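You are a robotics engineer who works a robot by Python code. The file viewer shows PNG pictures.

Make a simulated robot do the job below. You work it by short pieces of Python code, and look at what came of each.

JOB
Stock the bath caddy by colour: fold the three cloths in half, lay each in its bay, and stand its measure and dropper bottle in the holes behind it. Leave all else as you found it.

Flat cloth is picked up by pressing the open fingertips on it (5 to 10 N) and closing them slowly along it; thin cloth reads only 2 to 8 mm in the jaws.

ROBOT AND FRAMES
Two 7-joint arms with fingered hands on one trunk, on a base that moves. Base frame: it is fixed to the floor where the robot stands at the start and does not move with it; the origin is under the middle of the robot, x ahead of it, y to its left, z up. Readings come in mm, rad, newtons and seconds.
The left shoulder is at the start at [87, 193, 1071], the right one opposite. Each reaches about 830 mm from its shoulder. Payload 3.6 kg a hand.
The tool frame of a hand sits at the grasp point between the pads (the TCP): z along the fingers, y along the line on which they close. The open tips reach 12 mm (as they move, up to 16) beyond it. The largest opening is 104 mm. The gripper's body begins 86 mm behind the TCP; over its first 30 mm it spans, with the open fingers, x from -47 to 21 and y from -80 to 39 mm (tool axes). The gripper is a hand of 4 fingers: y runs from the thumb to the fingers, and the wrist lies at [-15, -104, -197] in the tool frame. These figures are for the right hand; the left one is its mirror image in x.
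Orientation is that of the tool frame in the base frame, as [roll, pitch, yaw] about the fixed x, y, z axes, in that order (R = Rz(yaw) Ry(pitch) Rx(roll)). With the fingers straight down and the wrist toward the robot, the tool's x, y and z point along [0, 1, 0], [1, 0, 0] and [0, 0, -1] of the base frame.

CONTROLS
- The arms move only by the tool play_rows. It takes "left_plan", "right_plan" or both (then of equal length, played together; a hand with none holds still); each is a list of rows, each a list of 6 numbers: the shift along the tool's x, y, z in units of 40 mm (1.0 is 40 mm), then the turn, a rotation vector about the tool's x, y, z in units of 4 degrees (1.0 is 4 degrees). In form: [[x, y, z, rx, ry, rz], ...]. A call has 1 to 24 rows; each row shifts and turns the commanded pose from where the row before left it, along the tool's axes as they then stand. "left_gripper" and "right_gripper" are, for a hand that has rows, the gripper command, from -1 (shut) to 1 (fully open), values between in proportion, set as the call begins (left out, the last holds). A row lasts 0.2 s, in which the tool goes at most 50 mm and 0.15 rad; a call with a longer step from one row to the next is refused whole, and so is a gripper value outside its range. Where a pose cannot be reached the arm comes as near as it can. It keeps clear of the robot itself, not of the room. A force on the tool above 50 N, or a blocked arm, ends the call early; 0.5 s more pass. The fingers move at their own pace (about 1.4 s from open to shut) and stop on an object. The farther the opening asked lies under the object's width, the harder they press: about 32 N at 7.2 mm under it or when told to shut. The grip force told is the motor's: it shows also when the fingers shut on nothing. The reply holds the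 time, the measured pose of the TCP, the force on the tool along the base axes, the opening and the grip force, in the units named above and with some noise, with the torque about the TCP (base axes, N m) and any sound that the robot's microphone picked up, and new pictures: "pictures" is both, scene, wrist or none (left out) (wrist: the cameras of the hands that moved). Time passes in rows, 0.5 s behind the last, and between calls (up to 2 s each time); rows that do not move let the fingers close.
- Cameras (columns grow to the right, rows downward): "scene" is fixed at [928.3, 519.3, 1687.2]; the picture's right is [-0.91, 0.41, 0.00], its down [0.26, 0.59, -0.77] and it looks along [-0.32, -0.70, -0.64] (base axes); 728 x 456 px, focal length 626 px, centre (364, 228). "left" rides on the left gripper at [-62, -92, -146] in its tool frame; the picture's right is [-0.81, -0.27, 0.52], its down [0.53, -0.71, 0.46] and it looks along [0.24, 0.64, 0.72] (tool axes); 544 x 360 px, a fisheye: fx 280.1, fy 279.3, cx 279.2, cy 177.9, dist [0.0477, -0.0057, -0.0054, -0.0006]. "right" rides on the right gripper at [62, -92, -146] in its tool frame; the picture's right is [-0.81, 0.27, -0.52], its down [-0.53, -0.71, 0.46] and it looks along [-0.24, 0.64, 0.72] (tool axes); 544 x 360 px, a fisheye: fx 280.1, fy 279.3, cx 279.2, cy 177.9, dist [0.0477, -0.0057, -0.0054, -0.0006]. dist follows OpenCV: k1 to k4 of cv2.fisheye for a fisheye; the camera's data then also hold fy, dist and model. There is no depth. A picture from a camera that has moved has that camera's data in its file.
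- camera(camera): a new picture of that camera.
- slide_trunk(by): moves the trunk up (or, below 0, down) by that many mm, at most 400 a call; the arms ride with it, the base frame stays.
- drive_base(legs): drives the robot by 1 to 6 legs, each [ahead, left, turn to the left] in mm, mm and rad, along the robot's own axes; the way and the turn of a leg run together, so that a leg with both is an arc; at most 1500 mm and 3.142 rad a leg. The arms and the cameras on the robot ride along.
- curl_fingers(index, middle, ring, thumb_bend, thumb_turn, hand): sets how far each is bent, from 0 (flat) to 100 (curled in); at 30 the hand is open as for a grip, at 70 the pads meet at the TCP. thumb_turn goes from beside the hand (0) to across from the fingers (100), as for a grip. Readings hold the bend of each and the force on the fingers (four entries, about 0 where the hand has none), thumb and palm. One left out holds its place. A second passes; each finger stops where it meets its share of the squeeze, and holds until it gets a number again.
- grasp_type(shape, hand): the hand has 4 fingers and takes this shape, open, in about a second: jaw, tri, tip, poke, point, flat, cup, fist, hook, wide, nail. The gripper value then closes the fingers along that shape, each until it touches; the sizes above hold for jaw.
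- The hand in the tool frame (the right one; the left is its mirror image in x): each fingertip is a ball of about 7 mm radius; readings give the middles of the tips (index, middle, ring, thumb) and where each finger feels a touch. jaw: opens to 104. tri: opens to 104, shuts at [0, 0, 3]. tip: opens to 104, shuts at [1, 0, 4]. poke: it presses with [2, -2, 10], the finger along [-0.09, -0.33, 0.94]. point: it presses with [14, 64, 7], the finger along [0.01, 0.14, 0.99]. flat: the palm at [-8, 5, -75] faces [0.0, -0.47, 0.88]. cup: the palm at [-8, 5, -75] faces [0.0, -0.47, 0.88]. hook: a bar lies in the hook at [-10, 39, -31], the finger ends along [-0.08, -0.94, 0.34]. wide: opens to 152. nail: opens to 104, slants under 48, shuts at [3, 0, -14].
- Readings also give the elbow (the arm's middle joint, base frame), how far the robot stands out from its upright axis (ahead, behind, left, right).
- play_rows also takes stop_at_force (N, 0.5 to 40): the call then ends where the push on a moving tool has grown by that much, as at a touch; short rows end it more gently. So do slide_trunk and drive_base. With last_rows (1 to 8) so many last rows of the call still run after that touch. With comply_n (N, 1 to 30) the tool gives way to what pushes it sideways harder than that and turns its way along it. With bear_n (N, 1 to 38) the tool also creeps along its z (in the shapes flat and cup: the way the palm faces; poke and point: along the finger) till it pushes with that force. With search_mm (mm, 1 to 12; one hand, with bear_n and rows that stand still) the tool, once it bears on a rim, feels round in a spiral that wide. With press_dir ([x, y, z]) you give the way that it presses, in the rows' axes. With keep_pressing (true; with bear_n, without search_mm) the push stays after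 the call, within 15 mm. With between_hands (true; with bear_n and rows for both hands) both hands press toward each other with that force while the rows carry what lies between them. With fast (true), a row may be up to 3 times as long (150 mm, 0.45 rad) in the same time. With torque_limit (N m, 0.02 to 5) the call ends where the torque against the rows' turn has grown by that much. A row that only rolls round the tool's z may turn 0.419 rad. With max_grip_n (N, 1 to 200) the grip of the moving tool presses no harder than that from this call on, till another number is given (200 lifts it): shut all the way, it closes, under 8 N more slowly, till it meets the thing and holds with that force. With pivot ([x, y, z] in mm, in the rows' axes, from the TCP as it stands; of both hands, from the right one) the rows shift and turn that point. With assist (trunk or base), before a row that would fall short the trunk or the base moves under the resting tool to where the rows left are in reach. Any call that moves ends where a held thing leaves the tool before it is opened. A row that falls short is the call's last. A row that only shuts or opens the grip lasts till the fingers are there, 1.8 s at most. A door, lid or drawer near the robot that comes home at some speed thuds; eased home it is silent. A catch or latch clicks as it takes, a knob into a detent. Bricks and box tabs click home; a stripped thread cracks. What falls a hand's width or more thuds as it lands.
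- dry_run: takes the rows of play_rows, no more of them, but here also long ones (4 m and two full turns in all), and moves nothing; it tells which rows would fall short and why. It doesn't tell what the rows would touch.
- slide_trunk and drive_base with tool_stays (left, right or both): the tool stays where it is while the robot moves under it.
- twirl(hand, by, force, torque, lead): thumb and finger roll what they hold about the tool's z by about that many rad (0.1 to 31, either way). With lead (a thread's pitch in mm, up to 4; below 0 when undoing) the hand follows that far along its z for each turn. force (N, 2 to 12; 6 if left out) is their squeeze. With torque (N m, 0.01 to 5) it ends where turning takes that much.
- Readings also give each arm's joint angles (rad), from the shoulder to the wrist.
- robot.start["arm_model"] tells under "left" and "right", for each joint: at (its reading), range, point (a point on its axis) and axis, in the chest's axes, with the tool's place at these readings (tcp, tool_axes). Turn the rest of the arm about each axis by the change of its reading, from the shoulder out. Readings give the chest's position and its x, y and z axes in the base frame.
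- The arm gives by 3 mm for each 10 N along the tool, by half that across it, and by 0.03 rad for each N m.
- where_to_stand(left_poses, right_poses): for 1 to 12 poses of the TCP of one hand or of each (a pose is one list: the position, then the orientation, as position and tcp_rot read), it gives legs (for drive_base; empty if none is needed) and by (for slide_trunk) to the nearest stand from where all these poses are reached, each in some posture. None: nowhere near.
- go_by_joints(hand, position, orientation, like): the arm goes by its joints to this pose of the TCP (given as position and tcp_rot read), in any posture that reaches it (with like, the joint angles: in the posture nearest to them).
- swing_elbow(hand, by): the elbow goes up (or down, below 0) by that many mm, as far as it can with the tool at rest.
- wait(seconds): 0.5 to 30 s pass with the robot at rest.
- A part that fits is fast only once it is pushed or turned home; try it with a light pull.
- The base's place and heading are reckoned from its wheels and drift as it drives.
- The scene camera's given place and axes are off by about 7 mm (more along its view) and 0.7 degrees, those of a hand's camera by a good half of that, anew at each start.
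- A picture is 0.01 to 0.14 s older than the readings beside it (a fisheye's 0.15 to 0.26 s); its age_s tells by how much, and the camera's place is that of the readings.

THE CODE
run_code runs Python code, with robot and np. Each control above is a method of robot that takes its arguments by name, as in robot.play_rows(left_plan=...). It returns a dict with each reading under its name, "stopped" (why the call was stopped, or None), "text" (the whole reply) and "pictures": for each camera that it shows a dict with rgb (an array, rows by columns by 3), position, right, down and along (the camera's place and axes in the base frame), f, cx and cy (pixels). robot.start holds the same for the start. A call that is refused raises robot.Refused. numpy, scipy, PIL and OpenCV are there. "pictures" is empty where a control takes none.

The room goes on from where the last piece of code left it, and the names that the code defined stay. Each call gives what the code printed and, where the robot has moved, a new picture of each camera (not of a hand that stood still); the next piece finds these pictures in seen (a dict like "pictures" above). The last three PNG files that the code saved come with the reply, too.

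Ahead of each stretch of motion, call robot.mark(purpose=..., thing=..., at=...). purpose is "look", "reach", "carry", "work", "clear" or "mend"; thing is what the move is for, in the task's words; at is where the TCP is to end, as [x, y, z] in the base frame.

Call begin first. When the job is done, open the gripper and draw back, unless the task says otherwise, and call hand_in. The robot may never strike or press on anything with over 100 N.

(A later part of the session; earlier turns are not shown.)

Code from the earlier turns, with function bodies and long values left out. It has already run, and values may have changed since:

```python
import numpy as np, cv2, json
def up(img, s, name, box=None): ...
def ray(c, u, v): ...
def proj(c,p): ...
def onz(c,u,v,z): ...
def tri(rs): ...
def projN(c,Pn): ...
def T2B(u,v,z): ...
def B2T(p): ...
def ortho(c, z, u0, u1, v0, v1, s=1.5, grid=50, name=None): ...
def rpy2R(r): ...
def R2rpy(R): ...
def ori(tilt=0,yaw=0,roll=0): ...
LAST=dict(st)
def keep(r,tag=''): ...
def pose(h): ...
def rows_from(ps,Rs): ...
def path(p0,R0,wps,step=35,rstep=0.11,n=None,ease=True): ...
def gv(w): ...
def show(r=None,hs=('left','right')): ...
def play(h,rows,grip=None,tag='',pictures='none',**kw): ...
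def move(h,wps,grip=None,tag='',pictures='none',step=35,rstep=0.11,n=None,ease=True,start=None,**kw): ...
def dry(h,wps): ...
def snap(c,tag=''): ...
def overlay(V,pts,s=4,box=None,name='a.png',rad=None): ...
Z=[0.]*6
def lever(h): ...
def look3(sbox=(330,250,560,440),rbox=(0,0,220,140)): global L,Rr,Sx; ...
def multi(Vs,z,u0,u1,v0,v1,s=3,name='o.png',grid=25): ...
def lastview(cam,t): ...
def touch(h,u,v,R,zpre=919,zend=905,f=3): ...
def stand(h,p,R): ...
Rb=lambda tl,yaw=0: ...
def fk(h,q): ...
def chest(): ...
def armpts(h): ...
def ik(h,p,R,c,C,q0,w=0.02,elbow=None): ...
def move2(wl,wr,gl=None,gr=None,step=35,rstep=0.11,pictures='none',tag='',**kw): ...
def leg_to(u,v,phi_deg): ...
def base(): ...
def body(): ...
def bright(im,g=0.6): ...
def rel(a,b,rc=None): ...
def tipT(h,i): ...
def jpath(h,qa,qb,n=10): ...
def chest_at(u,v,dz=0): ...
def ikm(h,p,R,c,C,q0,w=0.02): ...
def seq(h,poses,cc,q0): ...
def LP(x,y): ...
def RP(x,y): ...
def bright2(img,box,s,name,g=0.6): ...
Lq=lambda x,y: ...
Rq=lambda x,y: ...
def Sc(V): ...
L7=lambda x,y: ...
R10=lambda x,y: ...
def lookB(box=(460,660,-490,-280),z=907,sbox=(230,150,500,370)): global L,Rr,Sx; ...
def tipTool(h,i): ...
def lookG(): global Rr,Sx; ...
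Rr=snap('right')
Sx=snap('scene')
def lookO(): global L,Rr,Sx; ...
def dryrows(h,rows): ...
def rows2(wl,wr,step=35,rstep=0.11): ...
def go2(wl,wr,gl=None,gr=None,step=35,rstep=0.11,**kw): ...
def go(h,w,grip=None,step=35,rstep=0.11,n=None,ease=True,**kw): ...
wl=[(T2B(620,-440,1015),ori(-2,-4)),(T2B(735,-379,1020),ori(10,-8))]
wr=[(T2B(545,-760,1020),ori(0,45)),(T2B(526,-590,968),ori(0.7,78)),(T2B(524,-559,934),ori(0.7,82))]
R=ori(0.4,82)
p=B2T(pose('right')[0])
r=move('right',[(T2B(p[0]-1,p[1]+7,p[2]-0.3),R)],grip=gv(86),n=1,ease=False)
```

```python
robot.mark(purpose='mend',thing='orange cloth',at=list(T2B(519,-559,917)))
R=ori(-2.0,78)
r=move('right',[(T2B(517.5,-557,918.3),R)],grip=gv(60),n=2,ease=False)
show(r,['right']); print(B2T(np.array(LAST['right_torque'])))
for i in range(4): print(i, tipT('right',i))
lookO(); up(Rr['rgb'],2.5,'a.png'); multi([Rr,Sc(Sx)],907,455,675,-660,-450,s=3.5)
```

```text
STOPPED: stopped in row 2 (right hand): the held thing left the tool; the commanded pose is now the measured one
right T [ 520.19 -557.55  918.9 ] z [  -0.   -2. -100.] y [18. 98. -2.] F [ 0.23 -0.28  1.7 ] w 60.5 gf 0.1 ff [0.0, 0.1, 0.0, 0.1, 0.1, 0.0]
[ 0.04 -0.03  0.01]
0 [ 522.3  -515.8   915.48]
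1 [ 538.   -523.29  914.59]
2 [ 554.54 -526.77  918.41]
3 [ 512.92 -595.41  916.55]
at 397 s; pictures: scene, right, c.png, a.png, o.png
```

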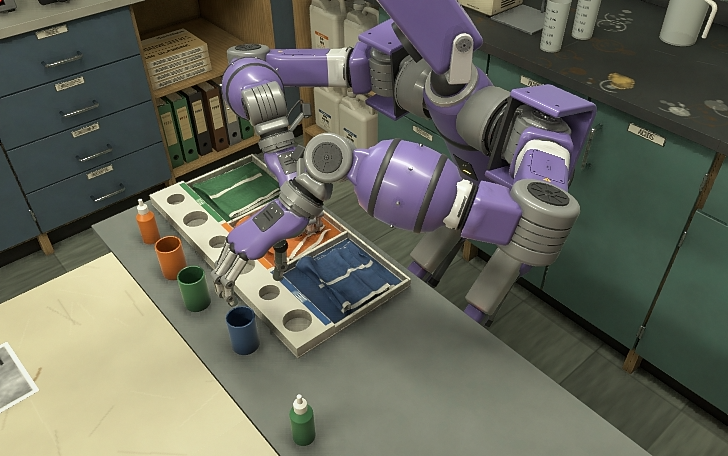

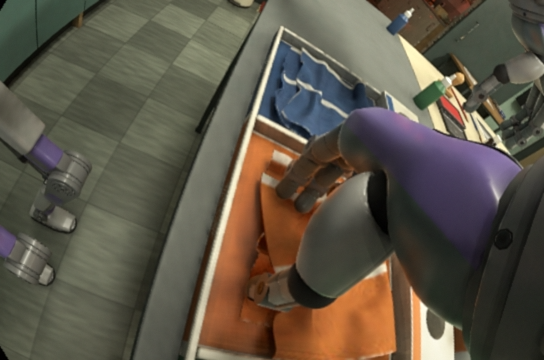

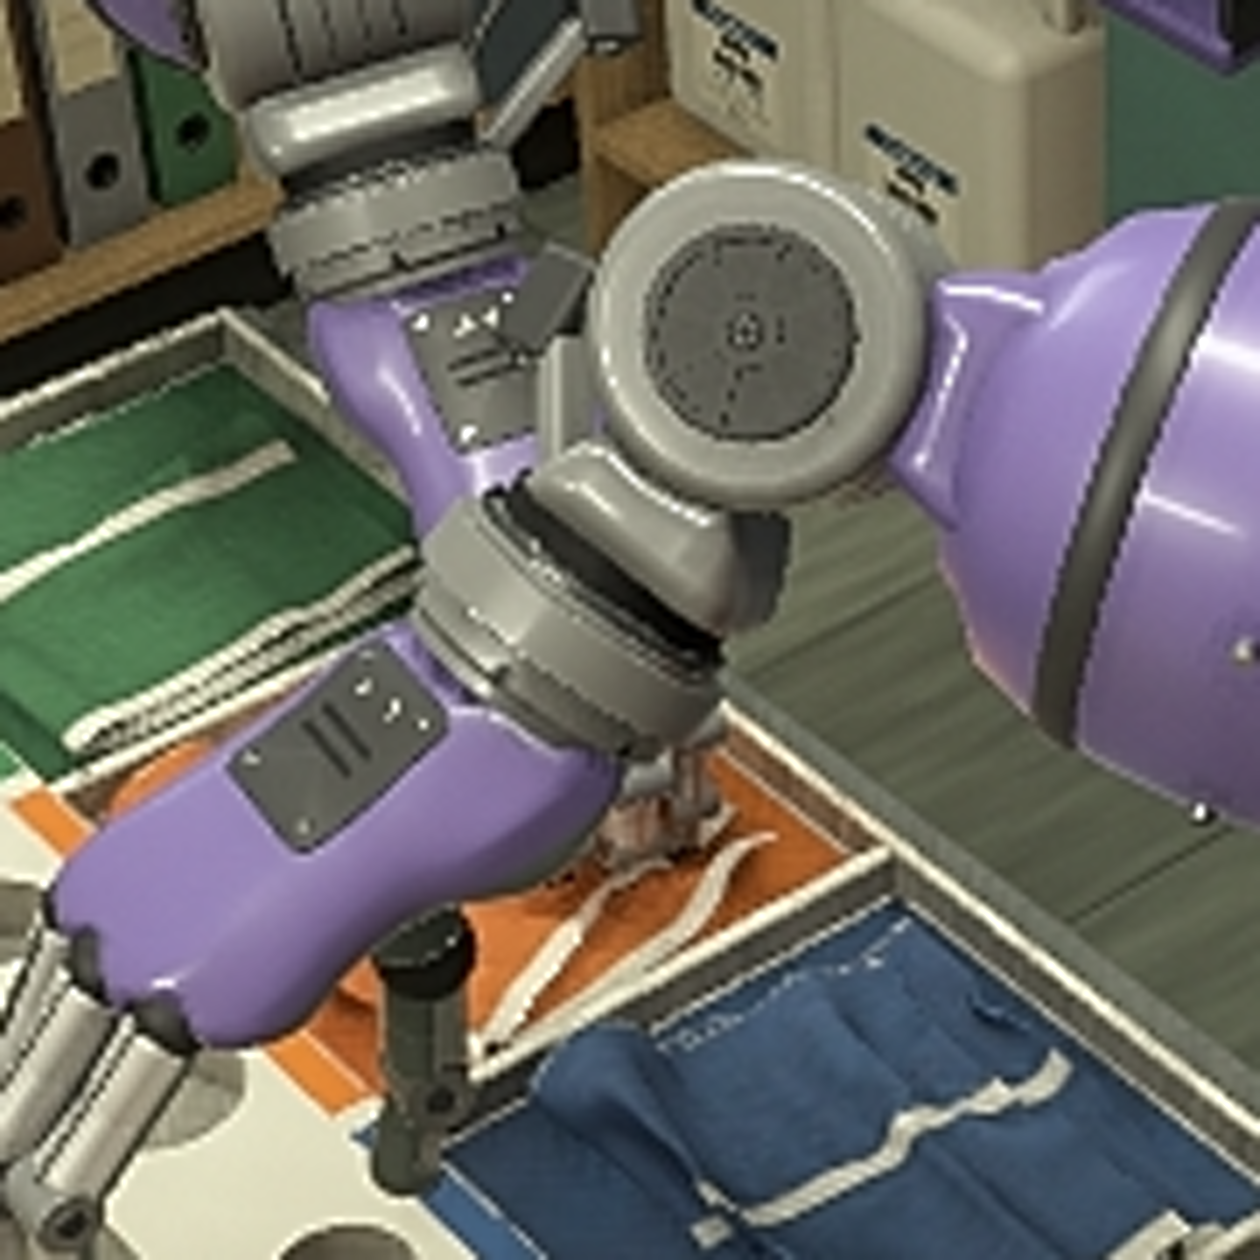

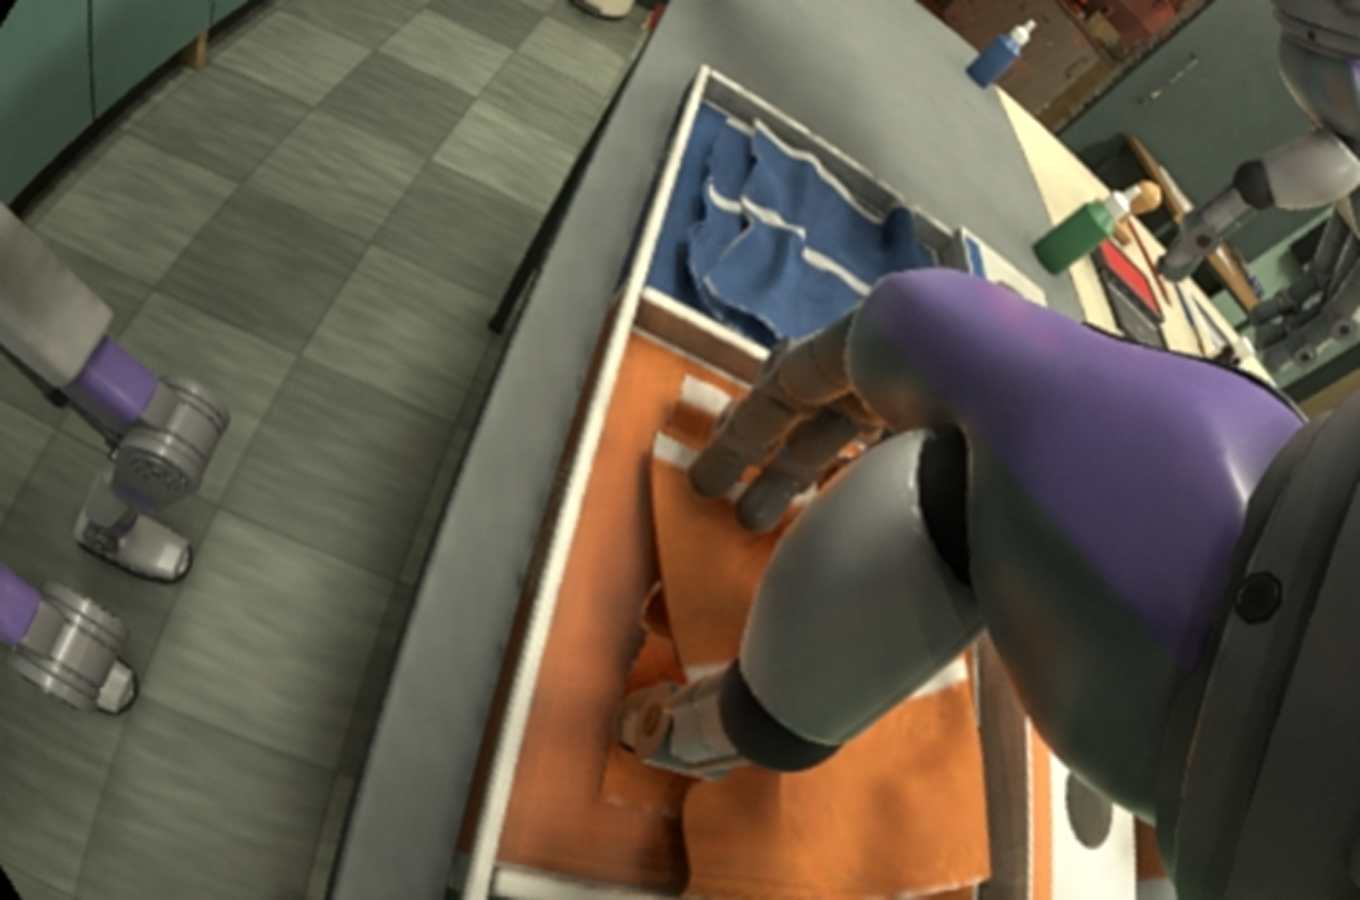

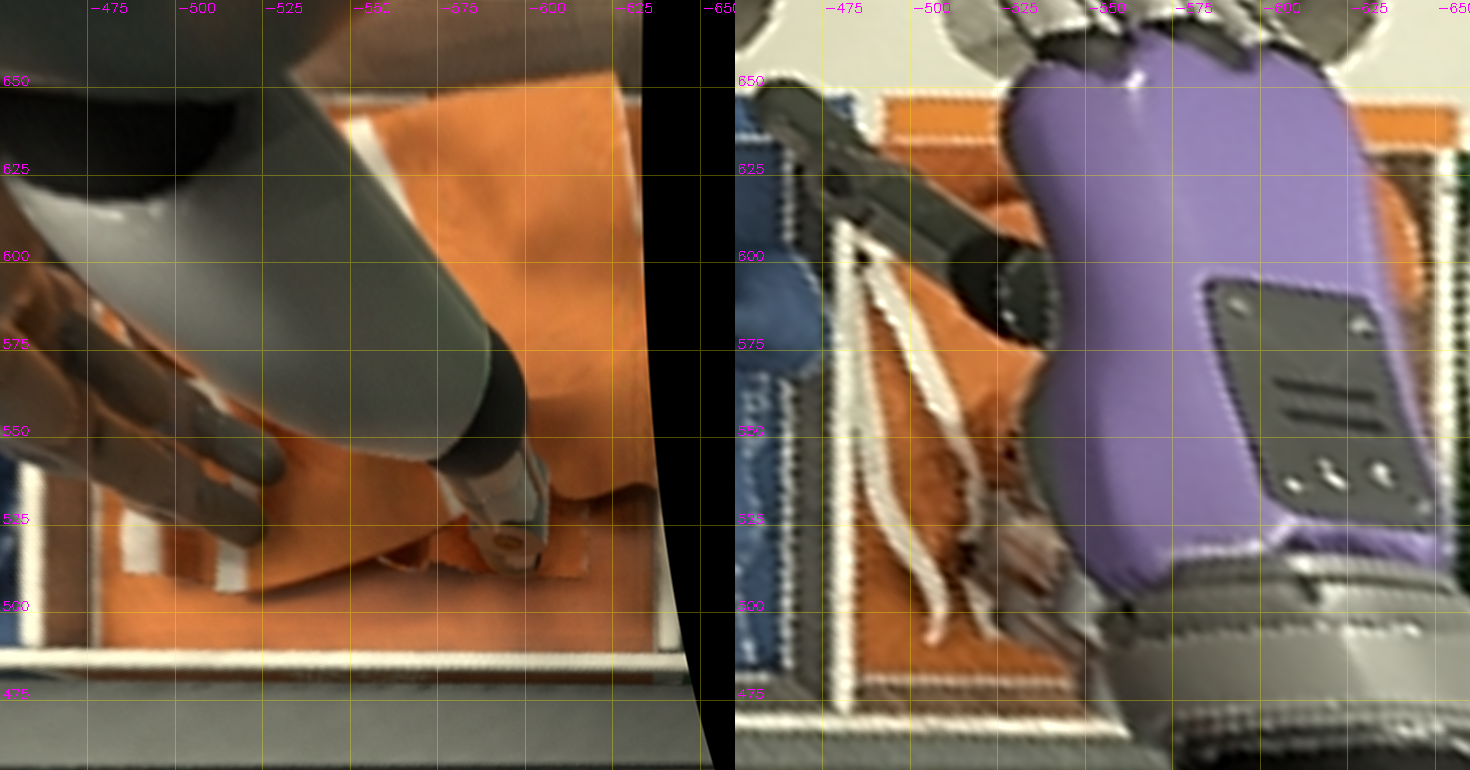

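```python
robot.mark(purpose='work',thing='orange cloth',at=list(T2B(523,-545,916)))
r=move('right',[(T2B(523,-559,918.7),ori(-1.2,84.5)),(T2B(523.3,-559,917.0),ori(1.4,85))],n=3,ease=False)
r=play('right',[Z]*4,bear_n=6)
def bal(r):
    F=B2T(np.array(LAST.get('right_mean force',LAST['right_force']))); T=B2T(np.array(LAST['right_torque']))
    print('meanF',F,'torque',T)
show(r,['right']); bal(r)
for i in range(4): print(i, tipT('right',i))
print([l for l in r['text'].split('\n') if 'touch' in l or 'mean' in l or 'bear' in l])
lookO(); up(Rr['rgb'],5,'a.png',(190,130,420,360))
```

```text
right T [ 524.01 -558.06  916.7 ] z [   0.    2. -100.] y [  9. 100.   2.] F [-1.58 -0.05  7.7 ] w 59.0 gf 0.0 ff [0.1, 0.0, 0.1, 0.1, 0.0, 0.0]
meanF [-1.02 -0.62  5.16] torque [-0.26  0.   -0.05]
0 [ 521.25 -520.09  914.46]
1 [ 538.01 -522.33  914.61]
2 [ 555.41 -524.29  917.67]
3 [ 520.17 -595.59  912.85]
['left_mean force: [-0.06, -0.01, 0.02]', 'right_mean force: [-0.8, -0.89, 5.16]']
at 399 s; pictures: scene, right, c.png, a.png
```

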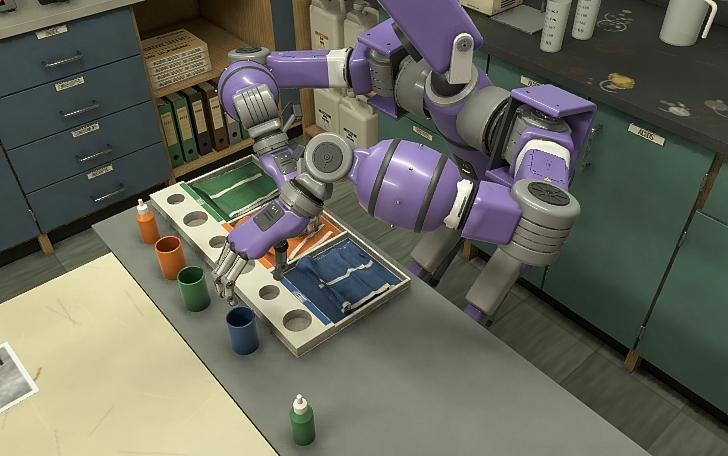

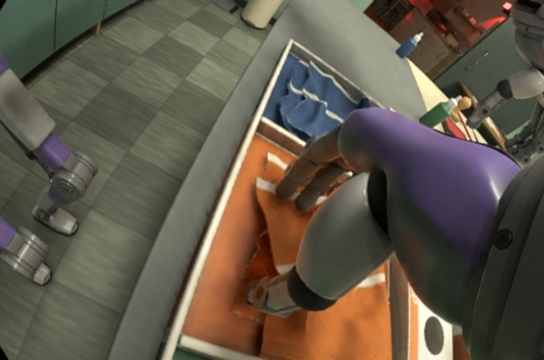

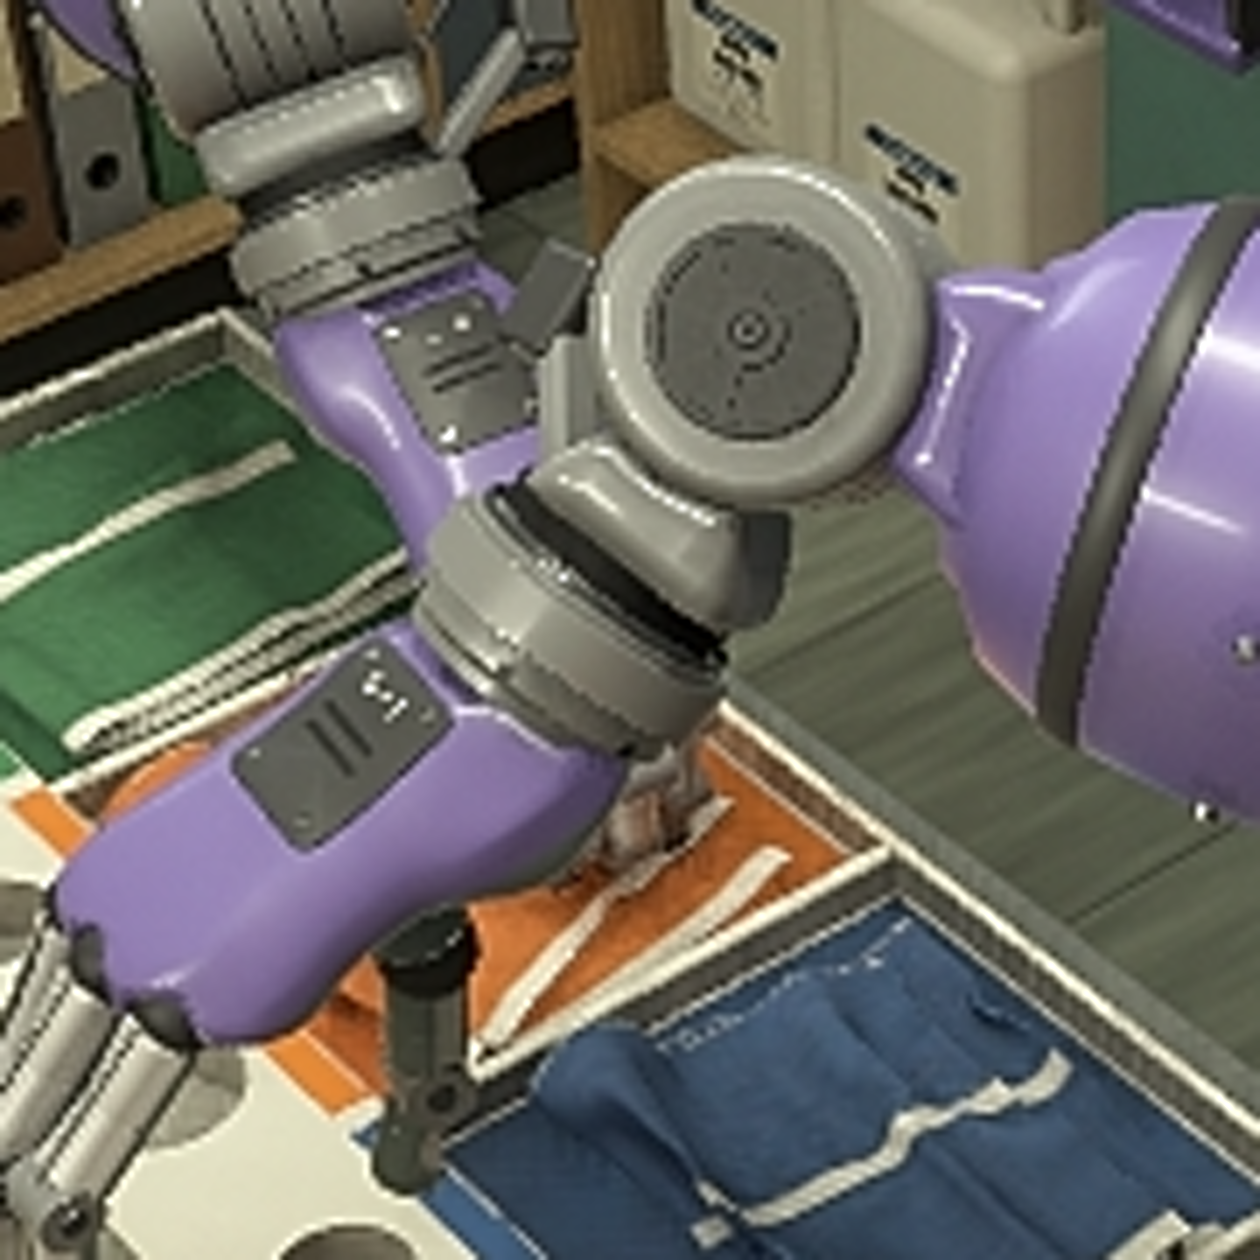

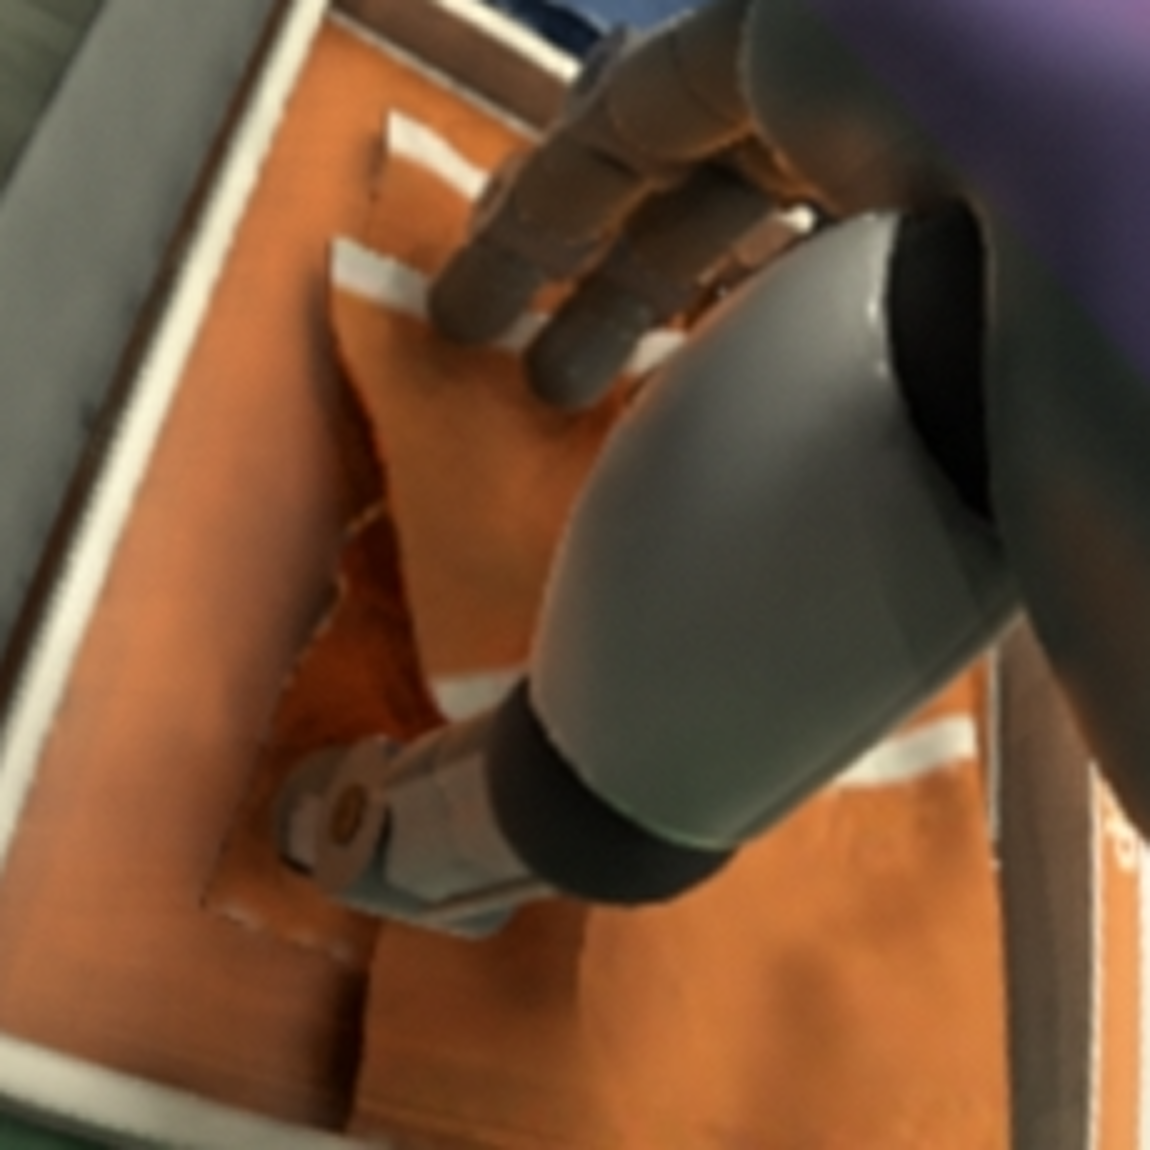

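```python
p=B2T(pose('right')[0])
r=move('right',[(T2B(p[0]+0.6,p[1]+6.5,p[2]),ori(0.9,85))],grip=gv(74),n=1,ease=False,bear_n=7)
show(r,['right']); print(B2T(np.array(LAST['right_torque'])))
for i in range(4): print(i, tipT('right',i))
lookO(); up(Rr['rgb'],5,'a.png',(190,130,420,360)); multi([Rr,Sc(Sx)],907,455,675,-660,-450,s=3.5)
```

```text
right T [ 524.68 -551.27  917.1 ] z [   0.    2. -100.] y [  9. 100.   2.] F [0.66 1.16 6.3 ] w 73.0 gf 0.1 ff [0.0, 0.0, 0.1, 0.0, 0.1, 0.0]
[-0.19  0.05 -0.05]
0 [ 522.52 -506.85  914.14]
1 [ 539.35 -508.36  914.92]
2 [ 557.21 -509.61  917.81]
3 [ 521.25 -596.29  913.75]
at 400 s; pictures: scene, right, c.png, a.png, o.png
```

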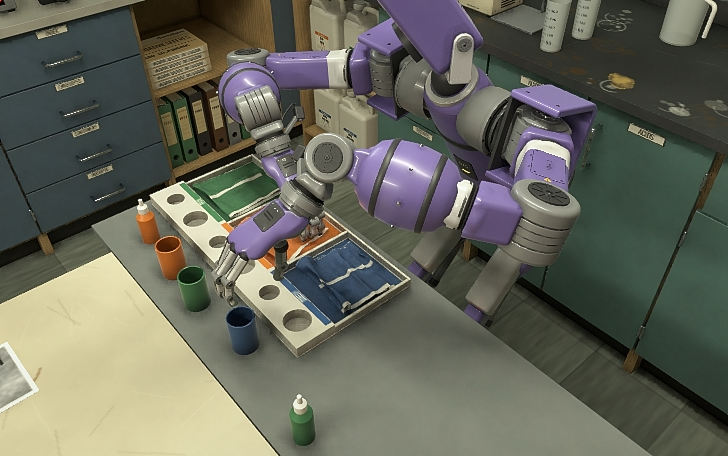

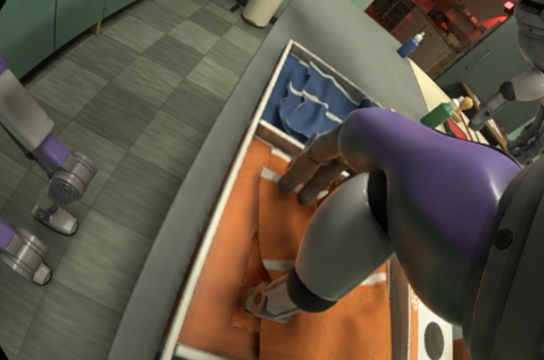

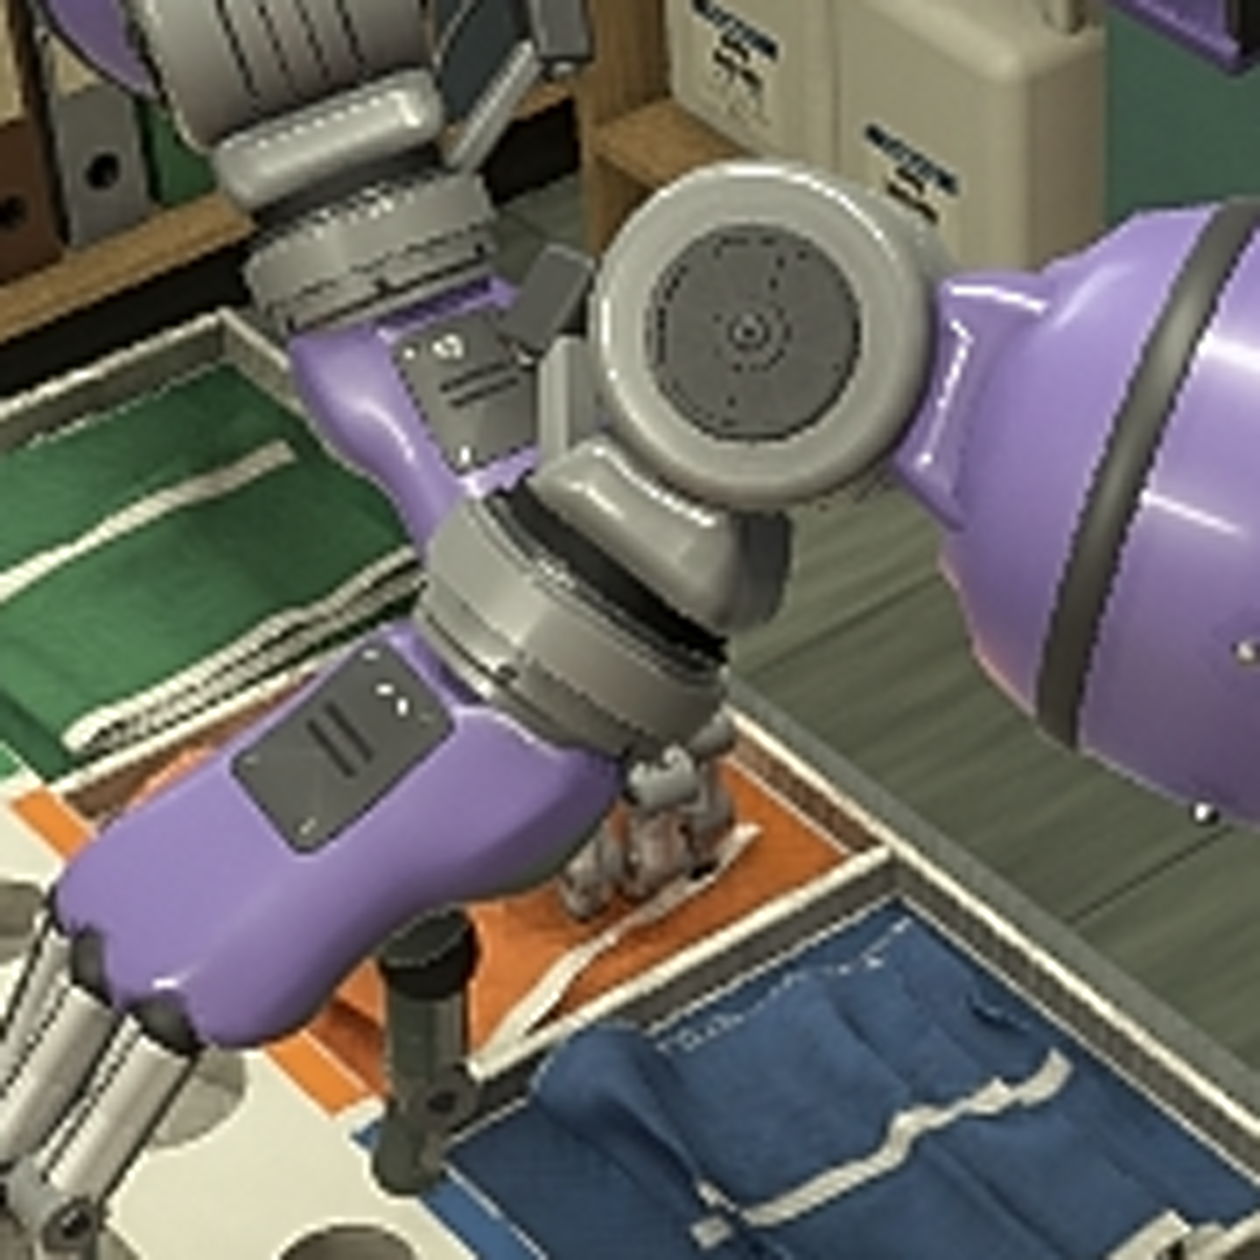

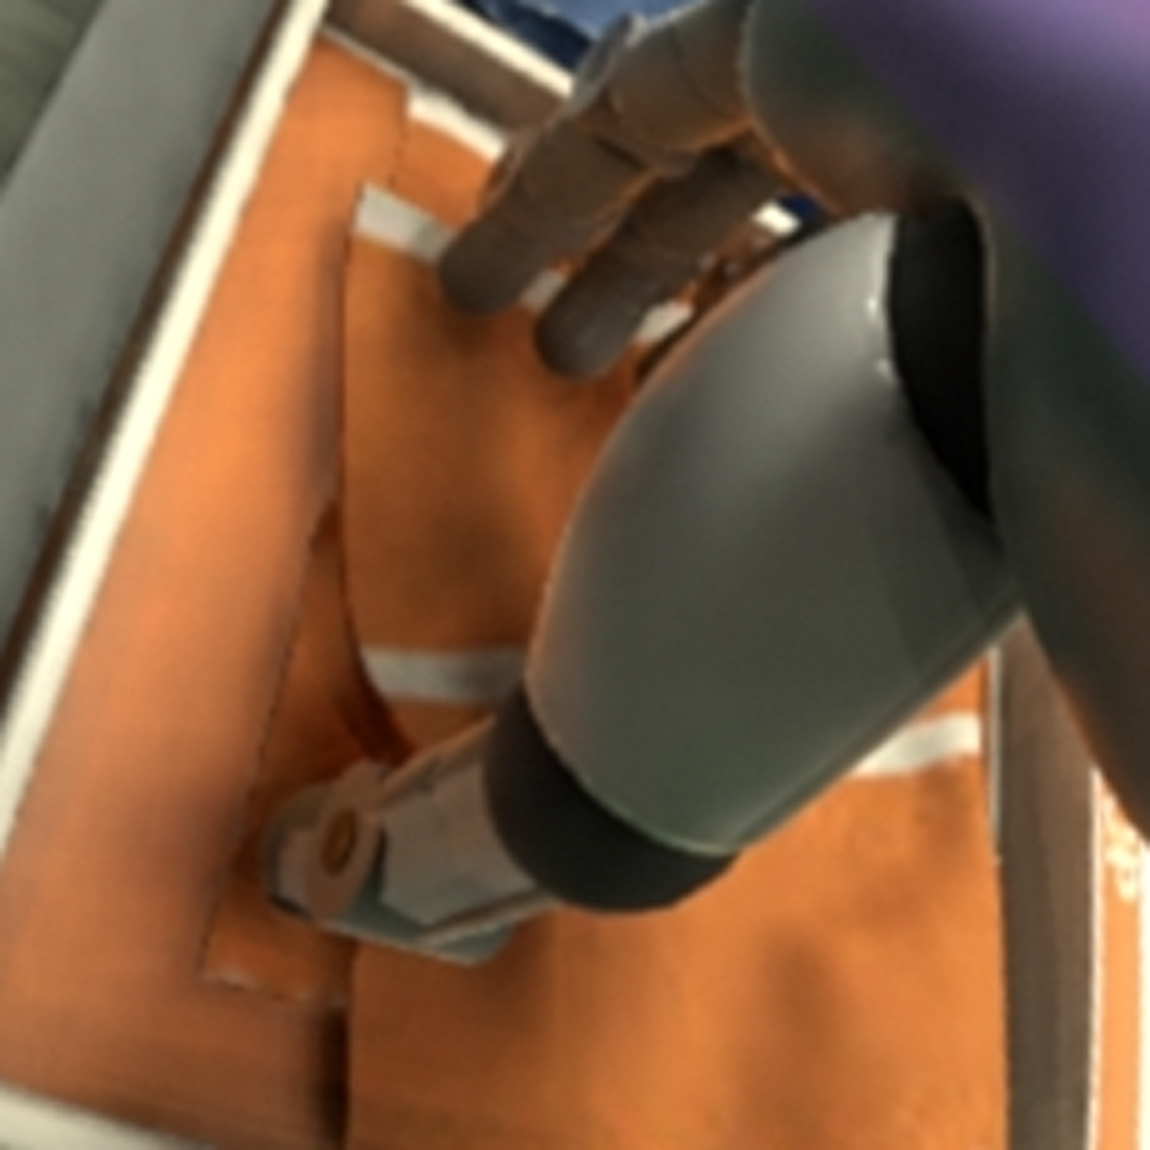

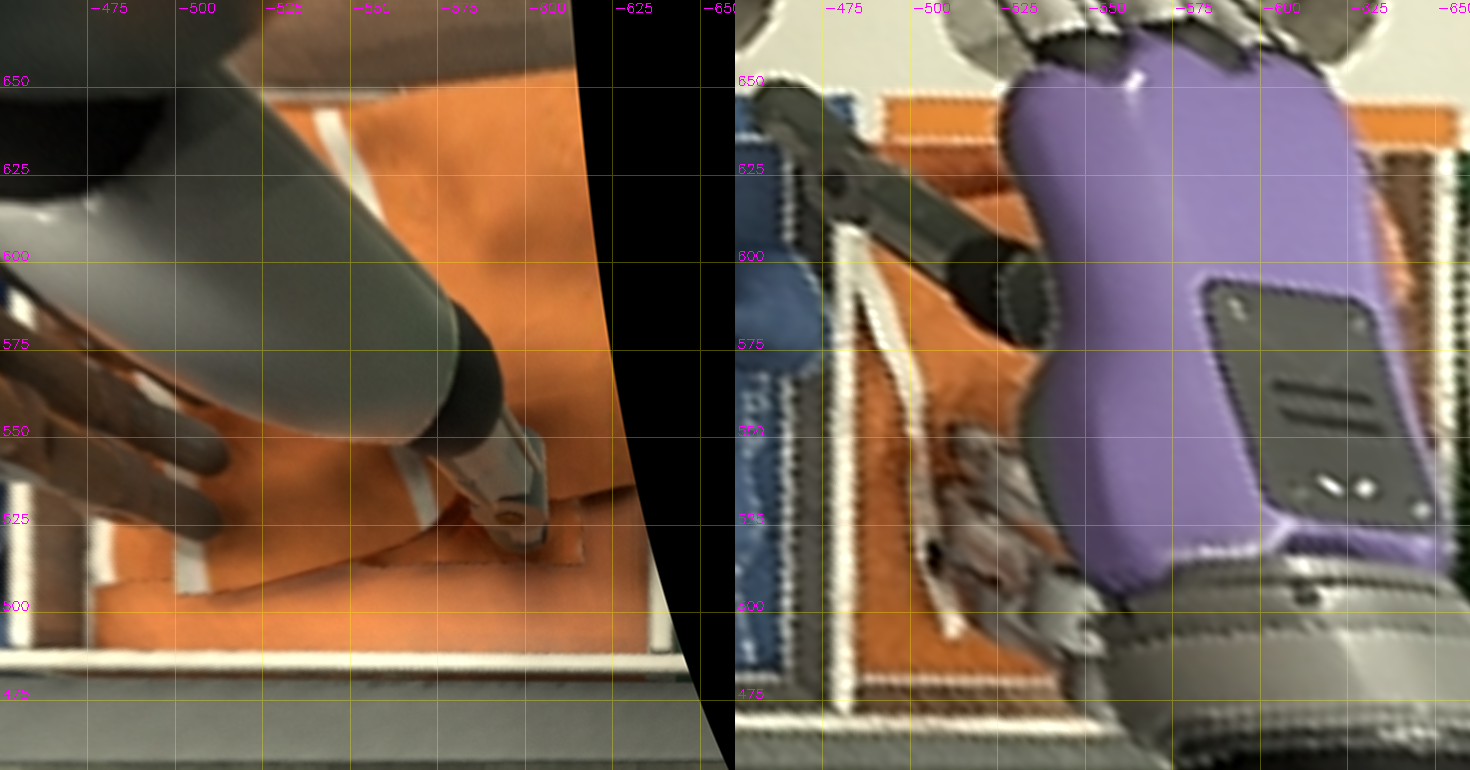

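```python
p=B2T(pose('right')[0])
r=move('right',[(T2B(p[0]-5,p[1]+3,p[2]),ori(0.9,85))],grip=gv(96),n=2,ease=False,bear_n=7)
show(r,['right']); print(B2T(np.array(LAST['right_torque'])))
for i in range(4): print(i, tipT('right',i))
lookO(); up(Rr['rgb'],5,'a.png',(190,130,420,360)); multi([Rr,Sc(Sx)],907,455,675,-660,-450,s=3.5)
```

```text
right T [ 520.04 -548.63  916.1 ] z [   0.    2. -100.] y [  8. 100.   2.] F [ 0.67 -2.29  2.4 ] w 99.0 gf 3.1 ff [0.0, 0.1, 0.1, 0.0, 0.0, 0.1]
[ 0.07 -0.   -0.03]
0 [ 518.39 -492.32  912.93]
1 [ 535.33 -487.61  914.35]
2 [ 551.3  -496.08  915.97]
3 [ 515.96 -607.32  912.21]
at 402 s; pictures: scene, right, c.png, a.png, o.png
```

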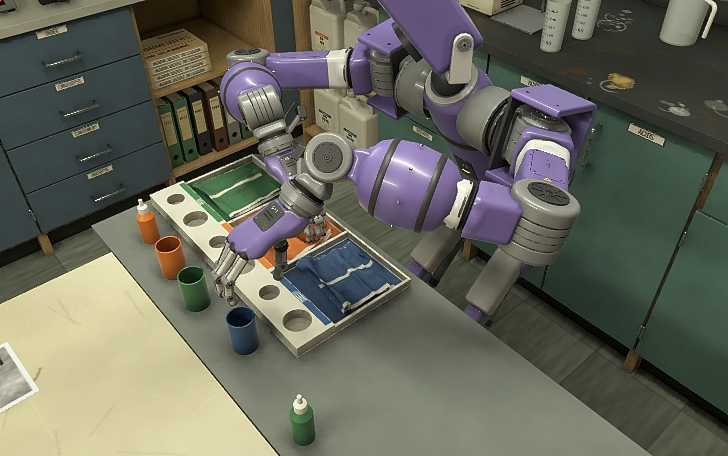

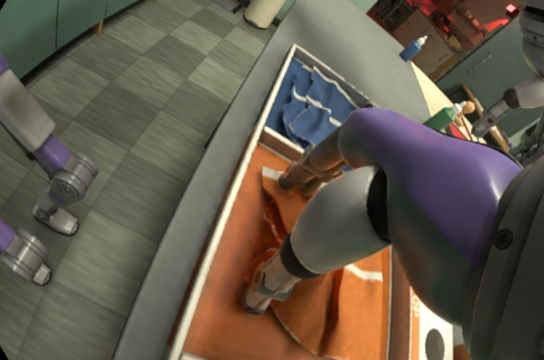

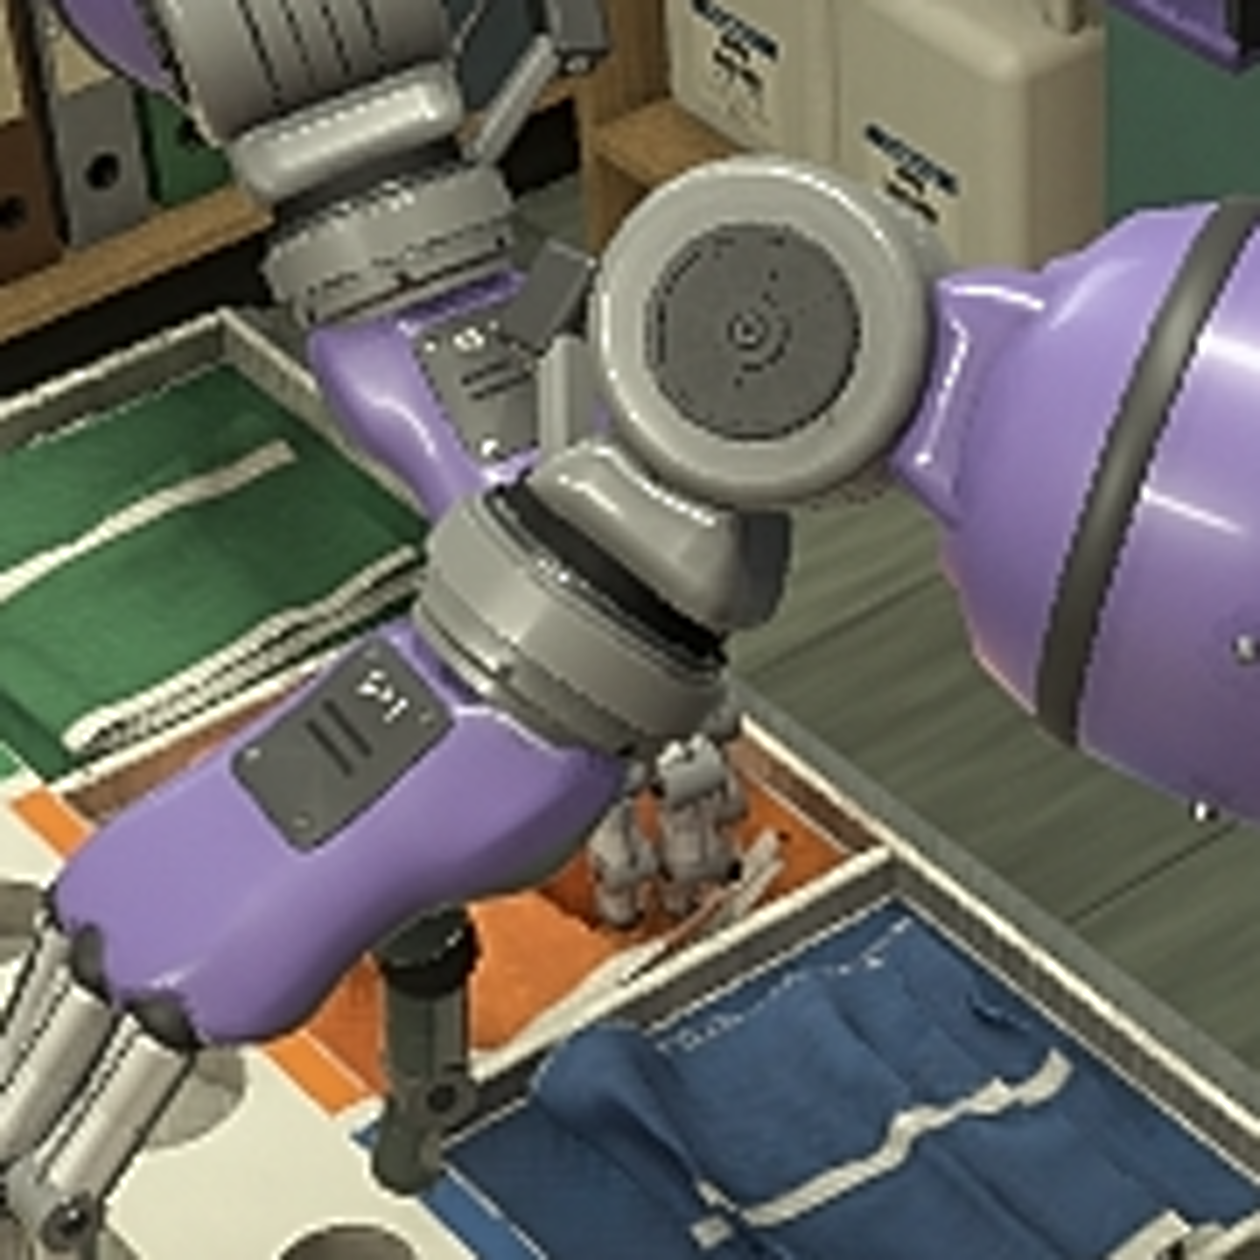

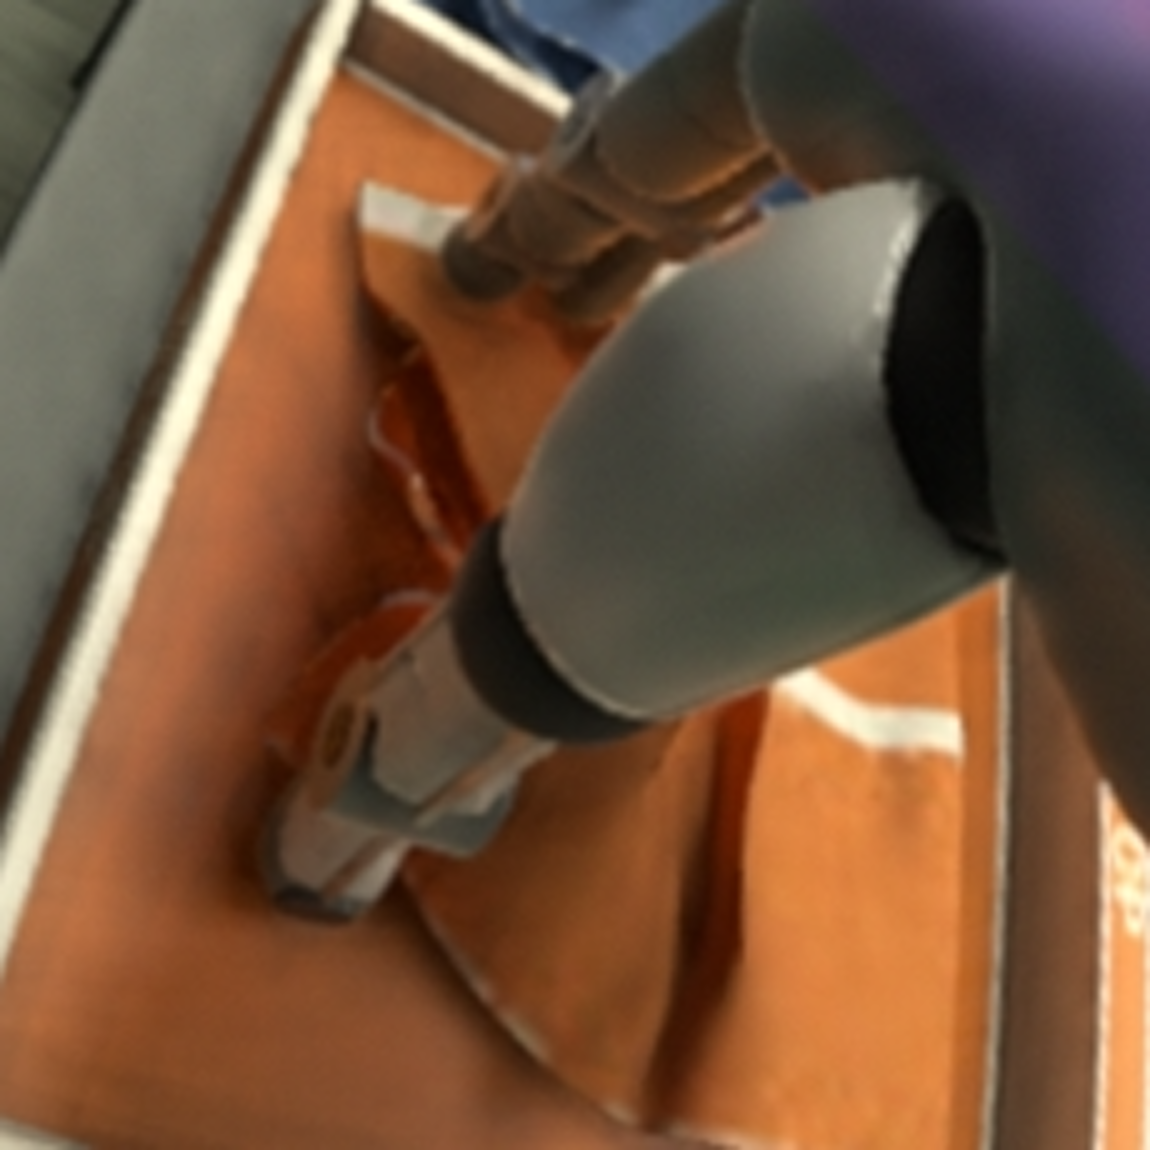

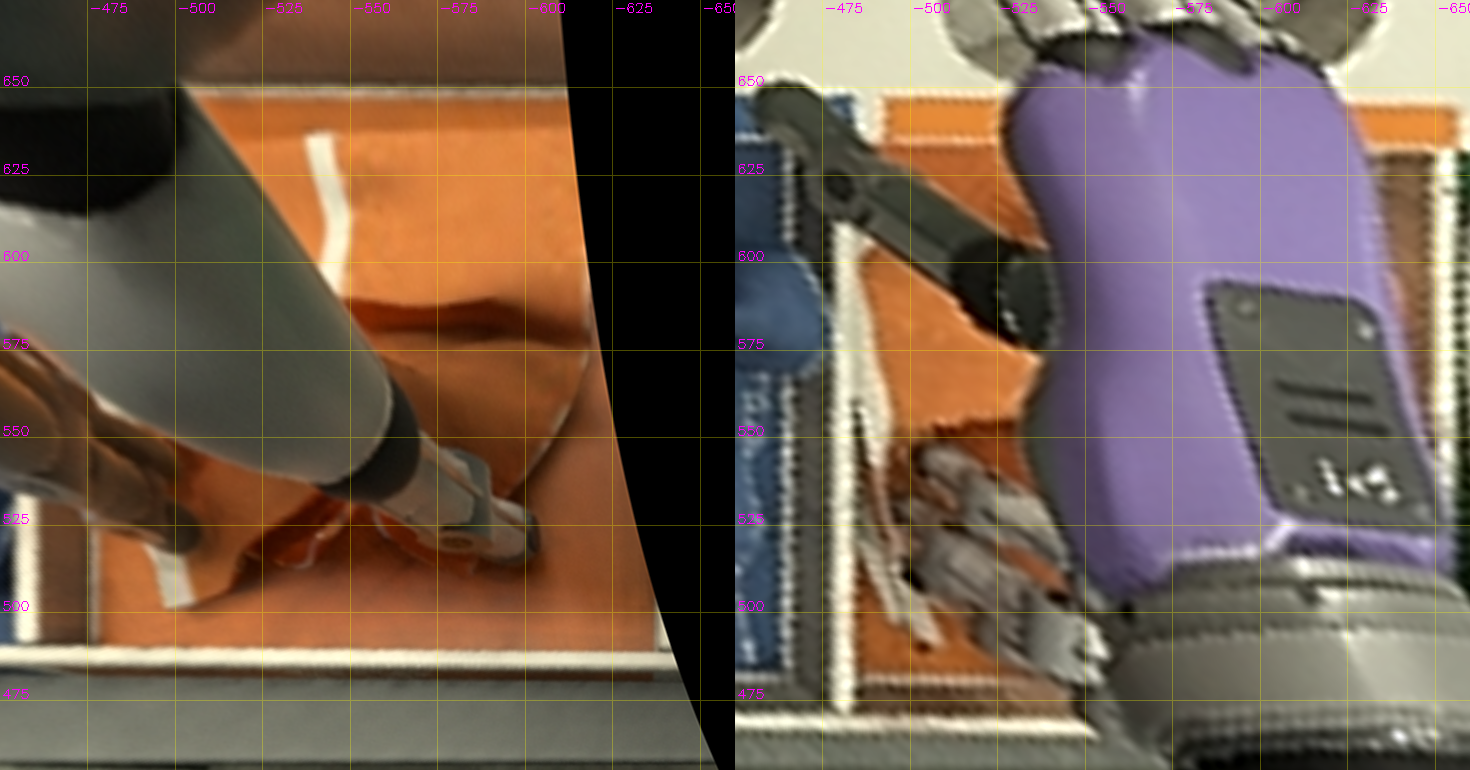

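```python
robot.mark(purpose='mend',thing='orange cloth',at=list(T2B(530,-610,1000)))
r=go('right',[(T2B(520,-549,945),ori(0.9,85)),(T2B(530,-610,1000),ori(0,66))],step=20)
show(r,['right'])
lookO(); up(Rr['rgb'],4,'a.png',(90,40,420,360)); multi([Rr,Sc(Sx)],907,455,675,-660,-450,s=3.5)
```

```text
STOPPED: stopped in row 4 (right hand): the held thing left the tool; the commanded pose is now the measured one
right T [ 520.3  -549.13  935.3 ] z [   1.    2. -100.] y [  9. 100.   2.] F [-0.16  0.15 -0.6 ] w 94.2 gf 0.0 ff [0.0, 0.0, 0.0, 0.1, 0.0, 0.0]
at 403 s; pictures: scene, right, c.png, a.png, o.png
```

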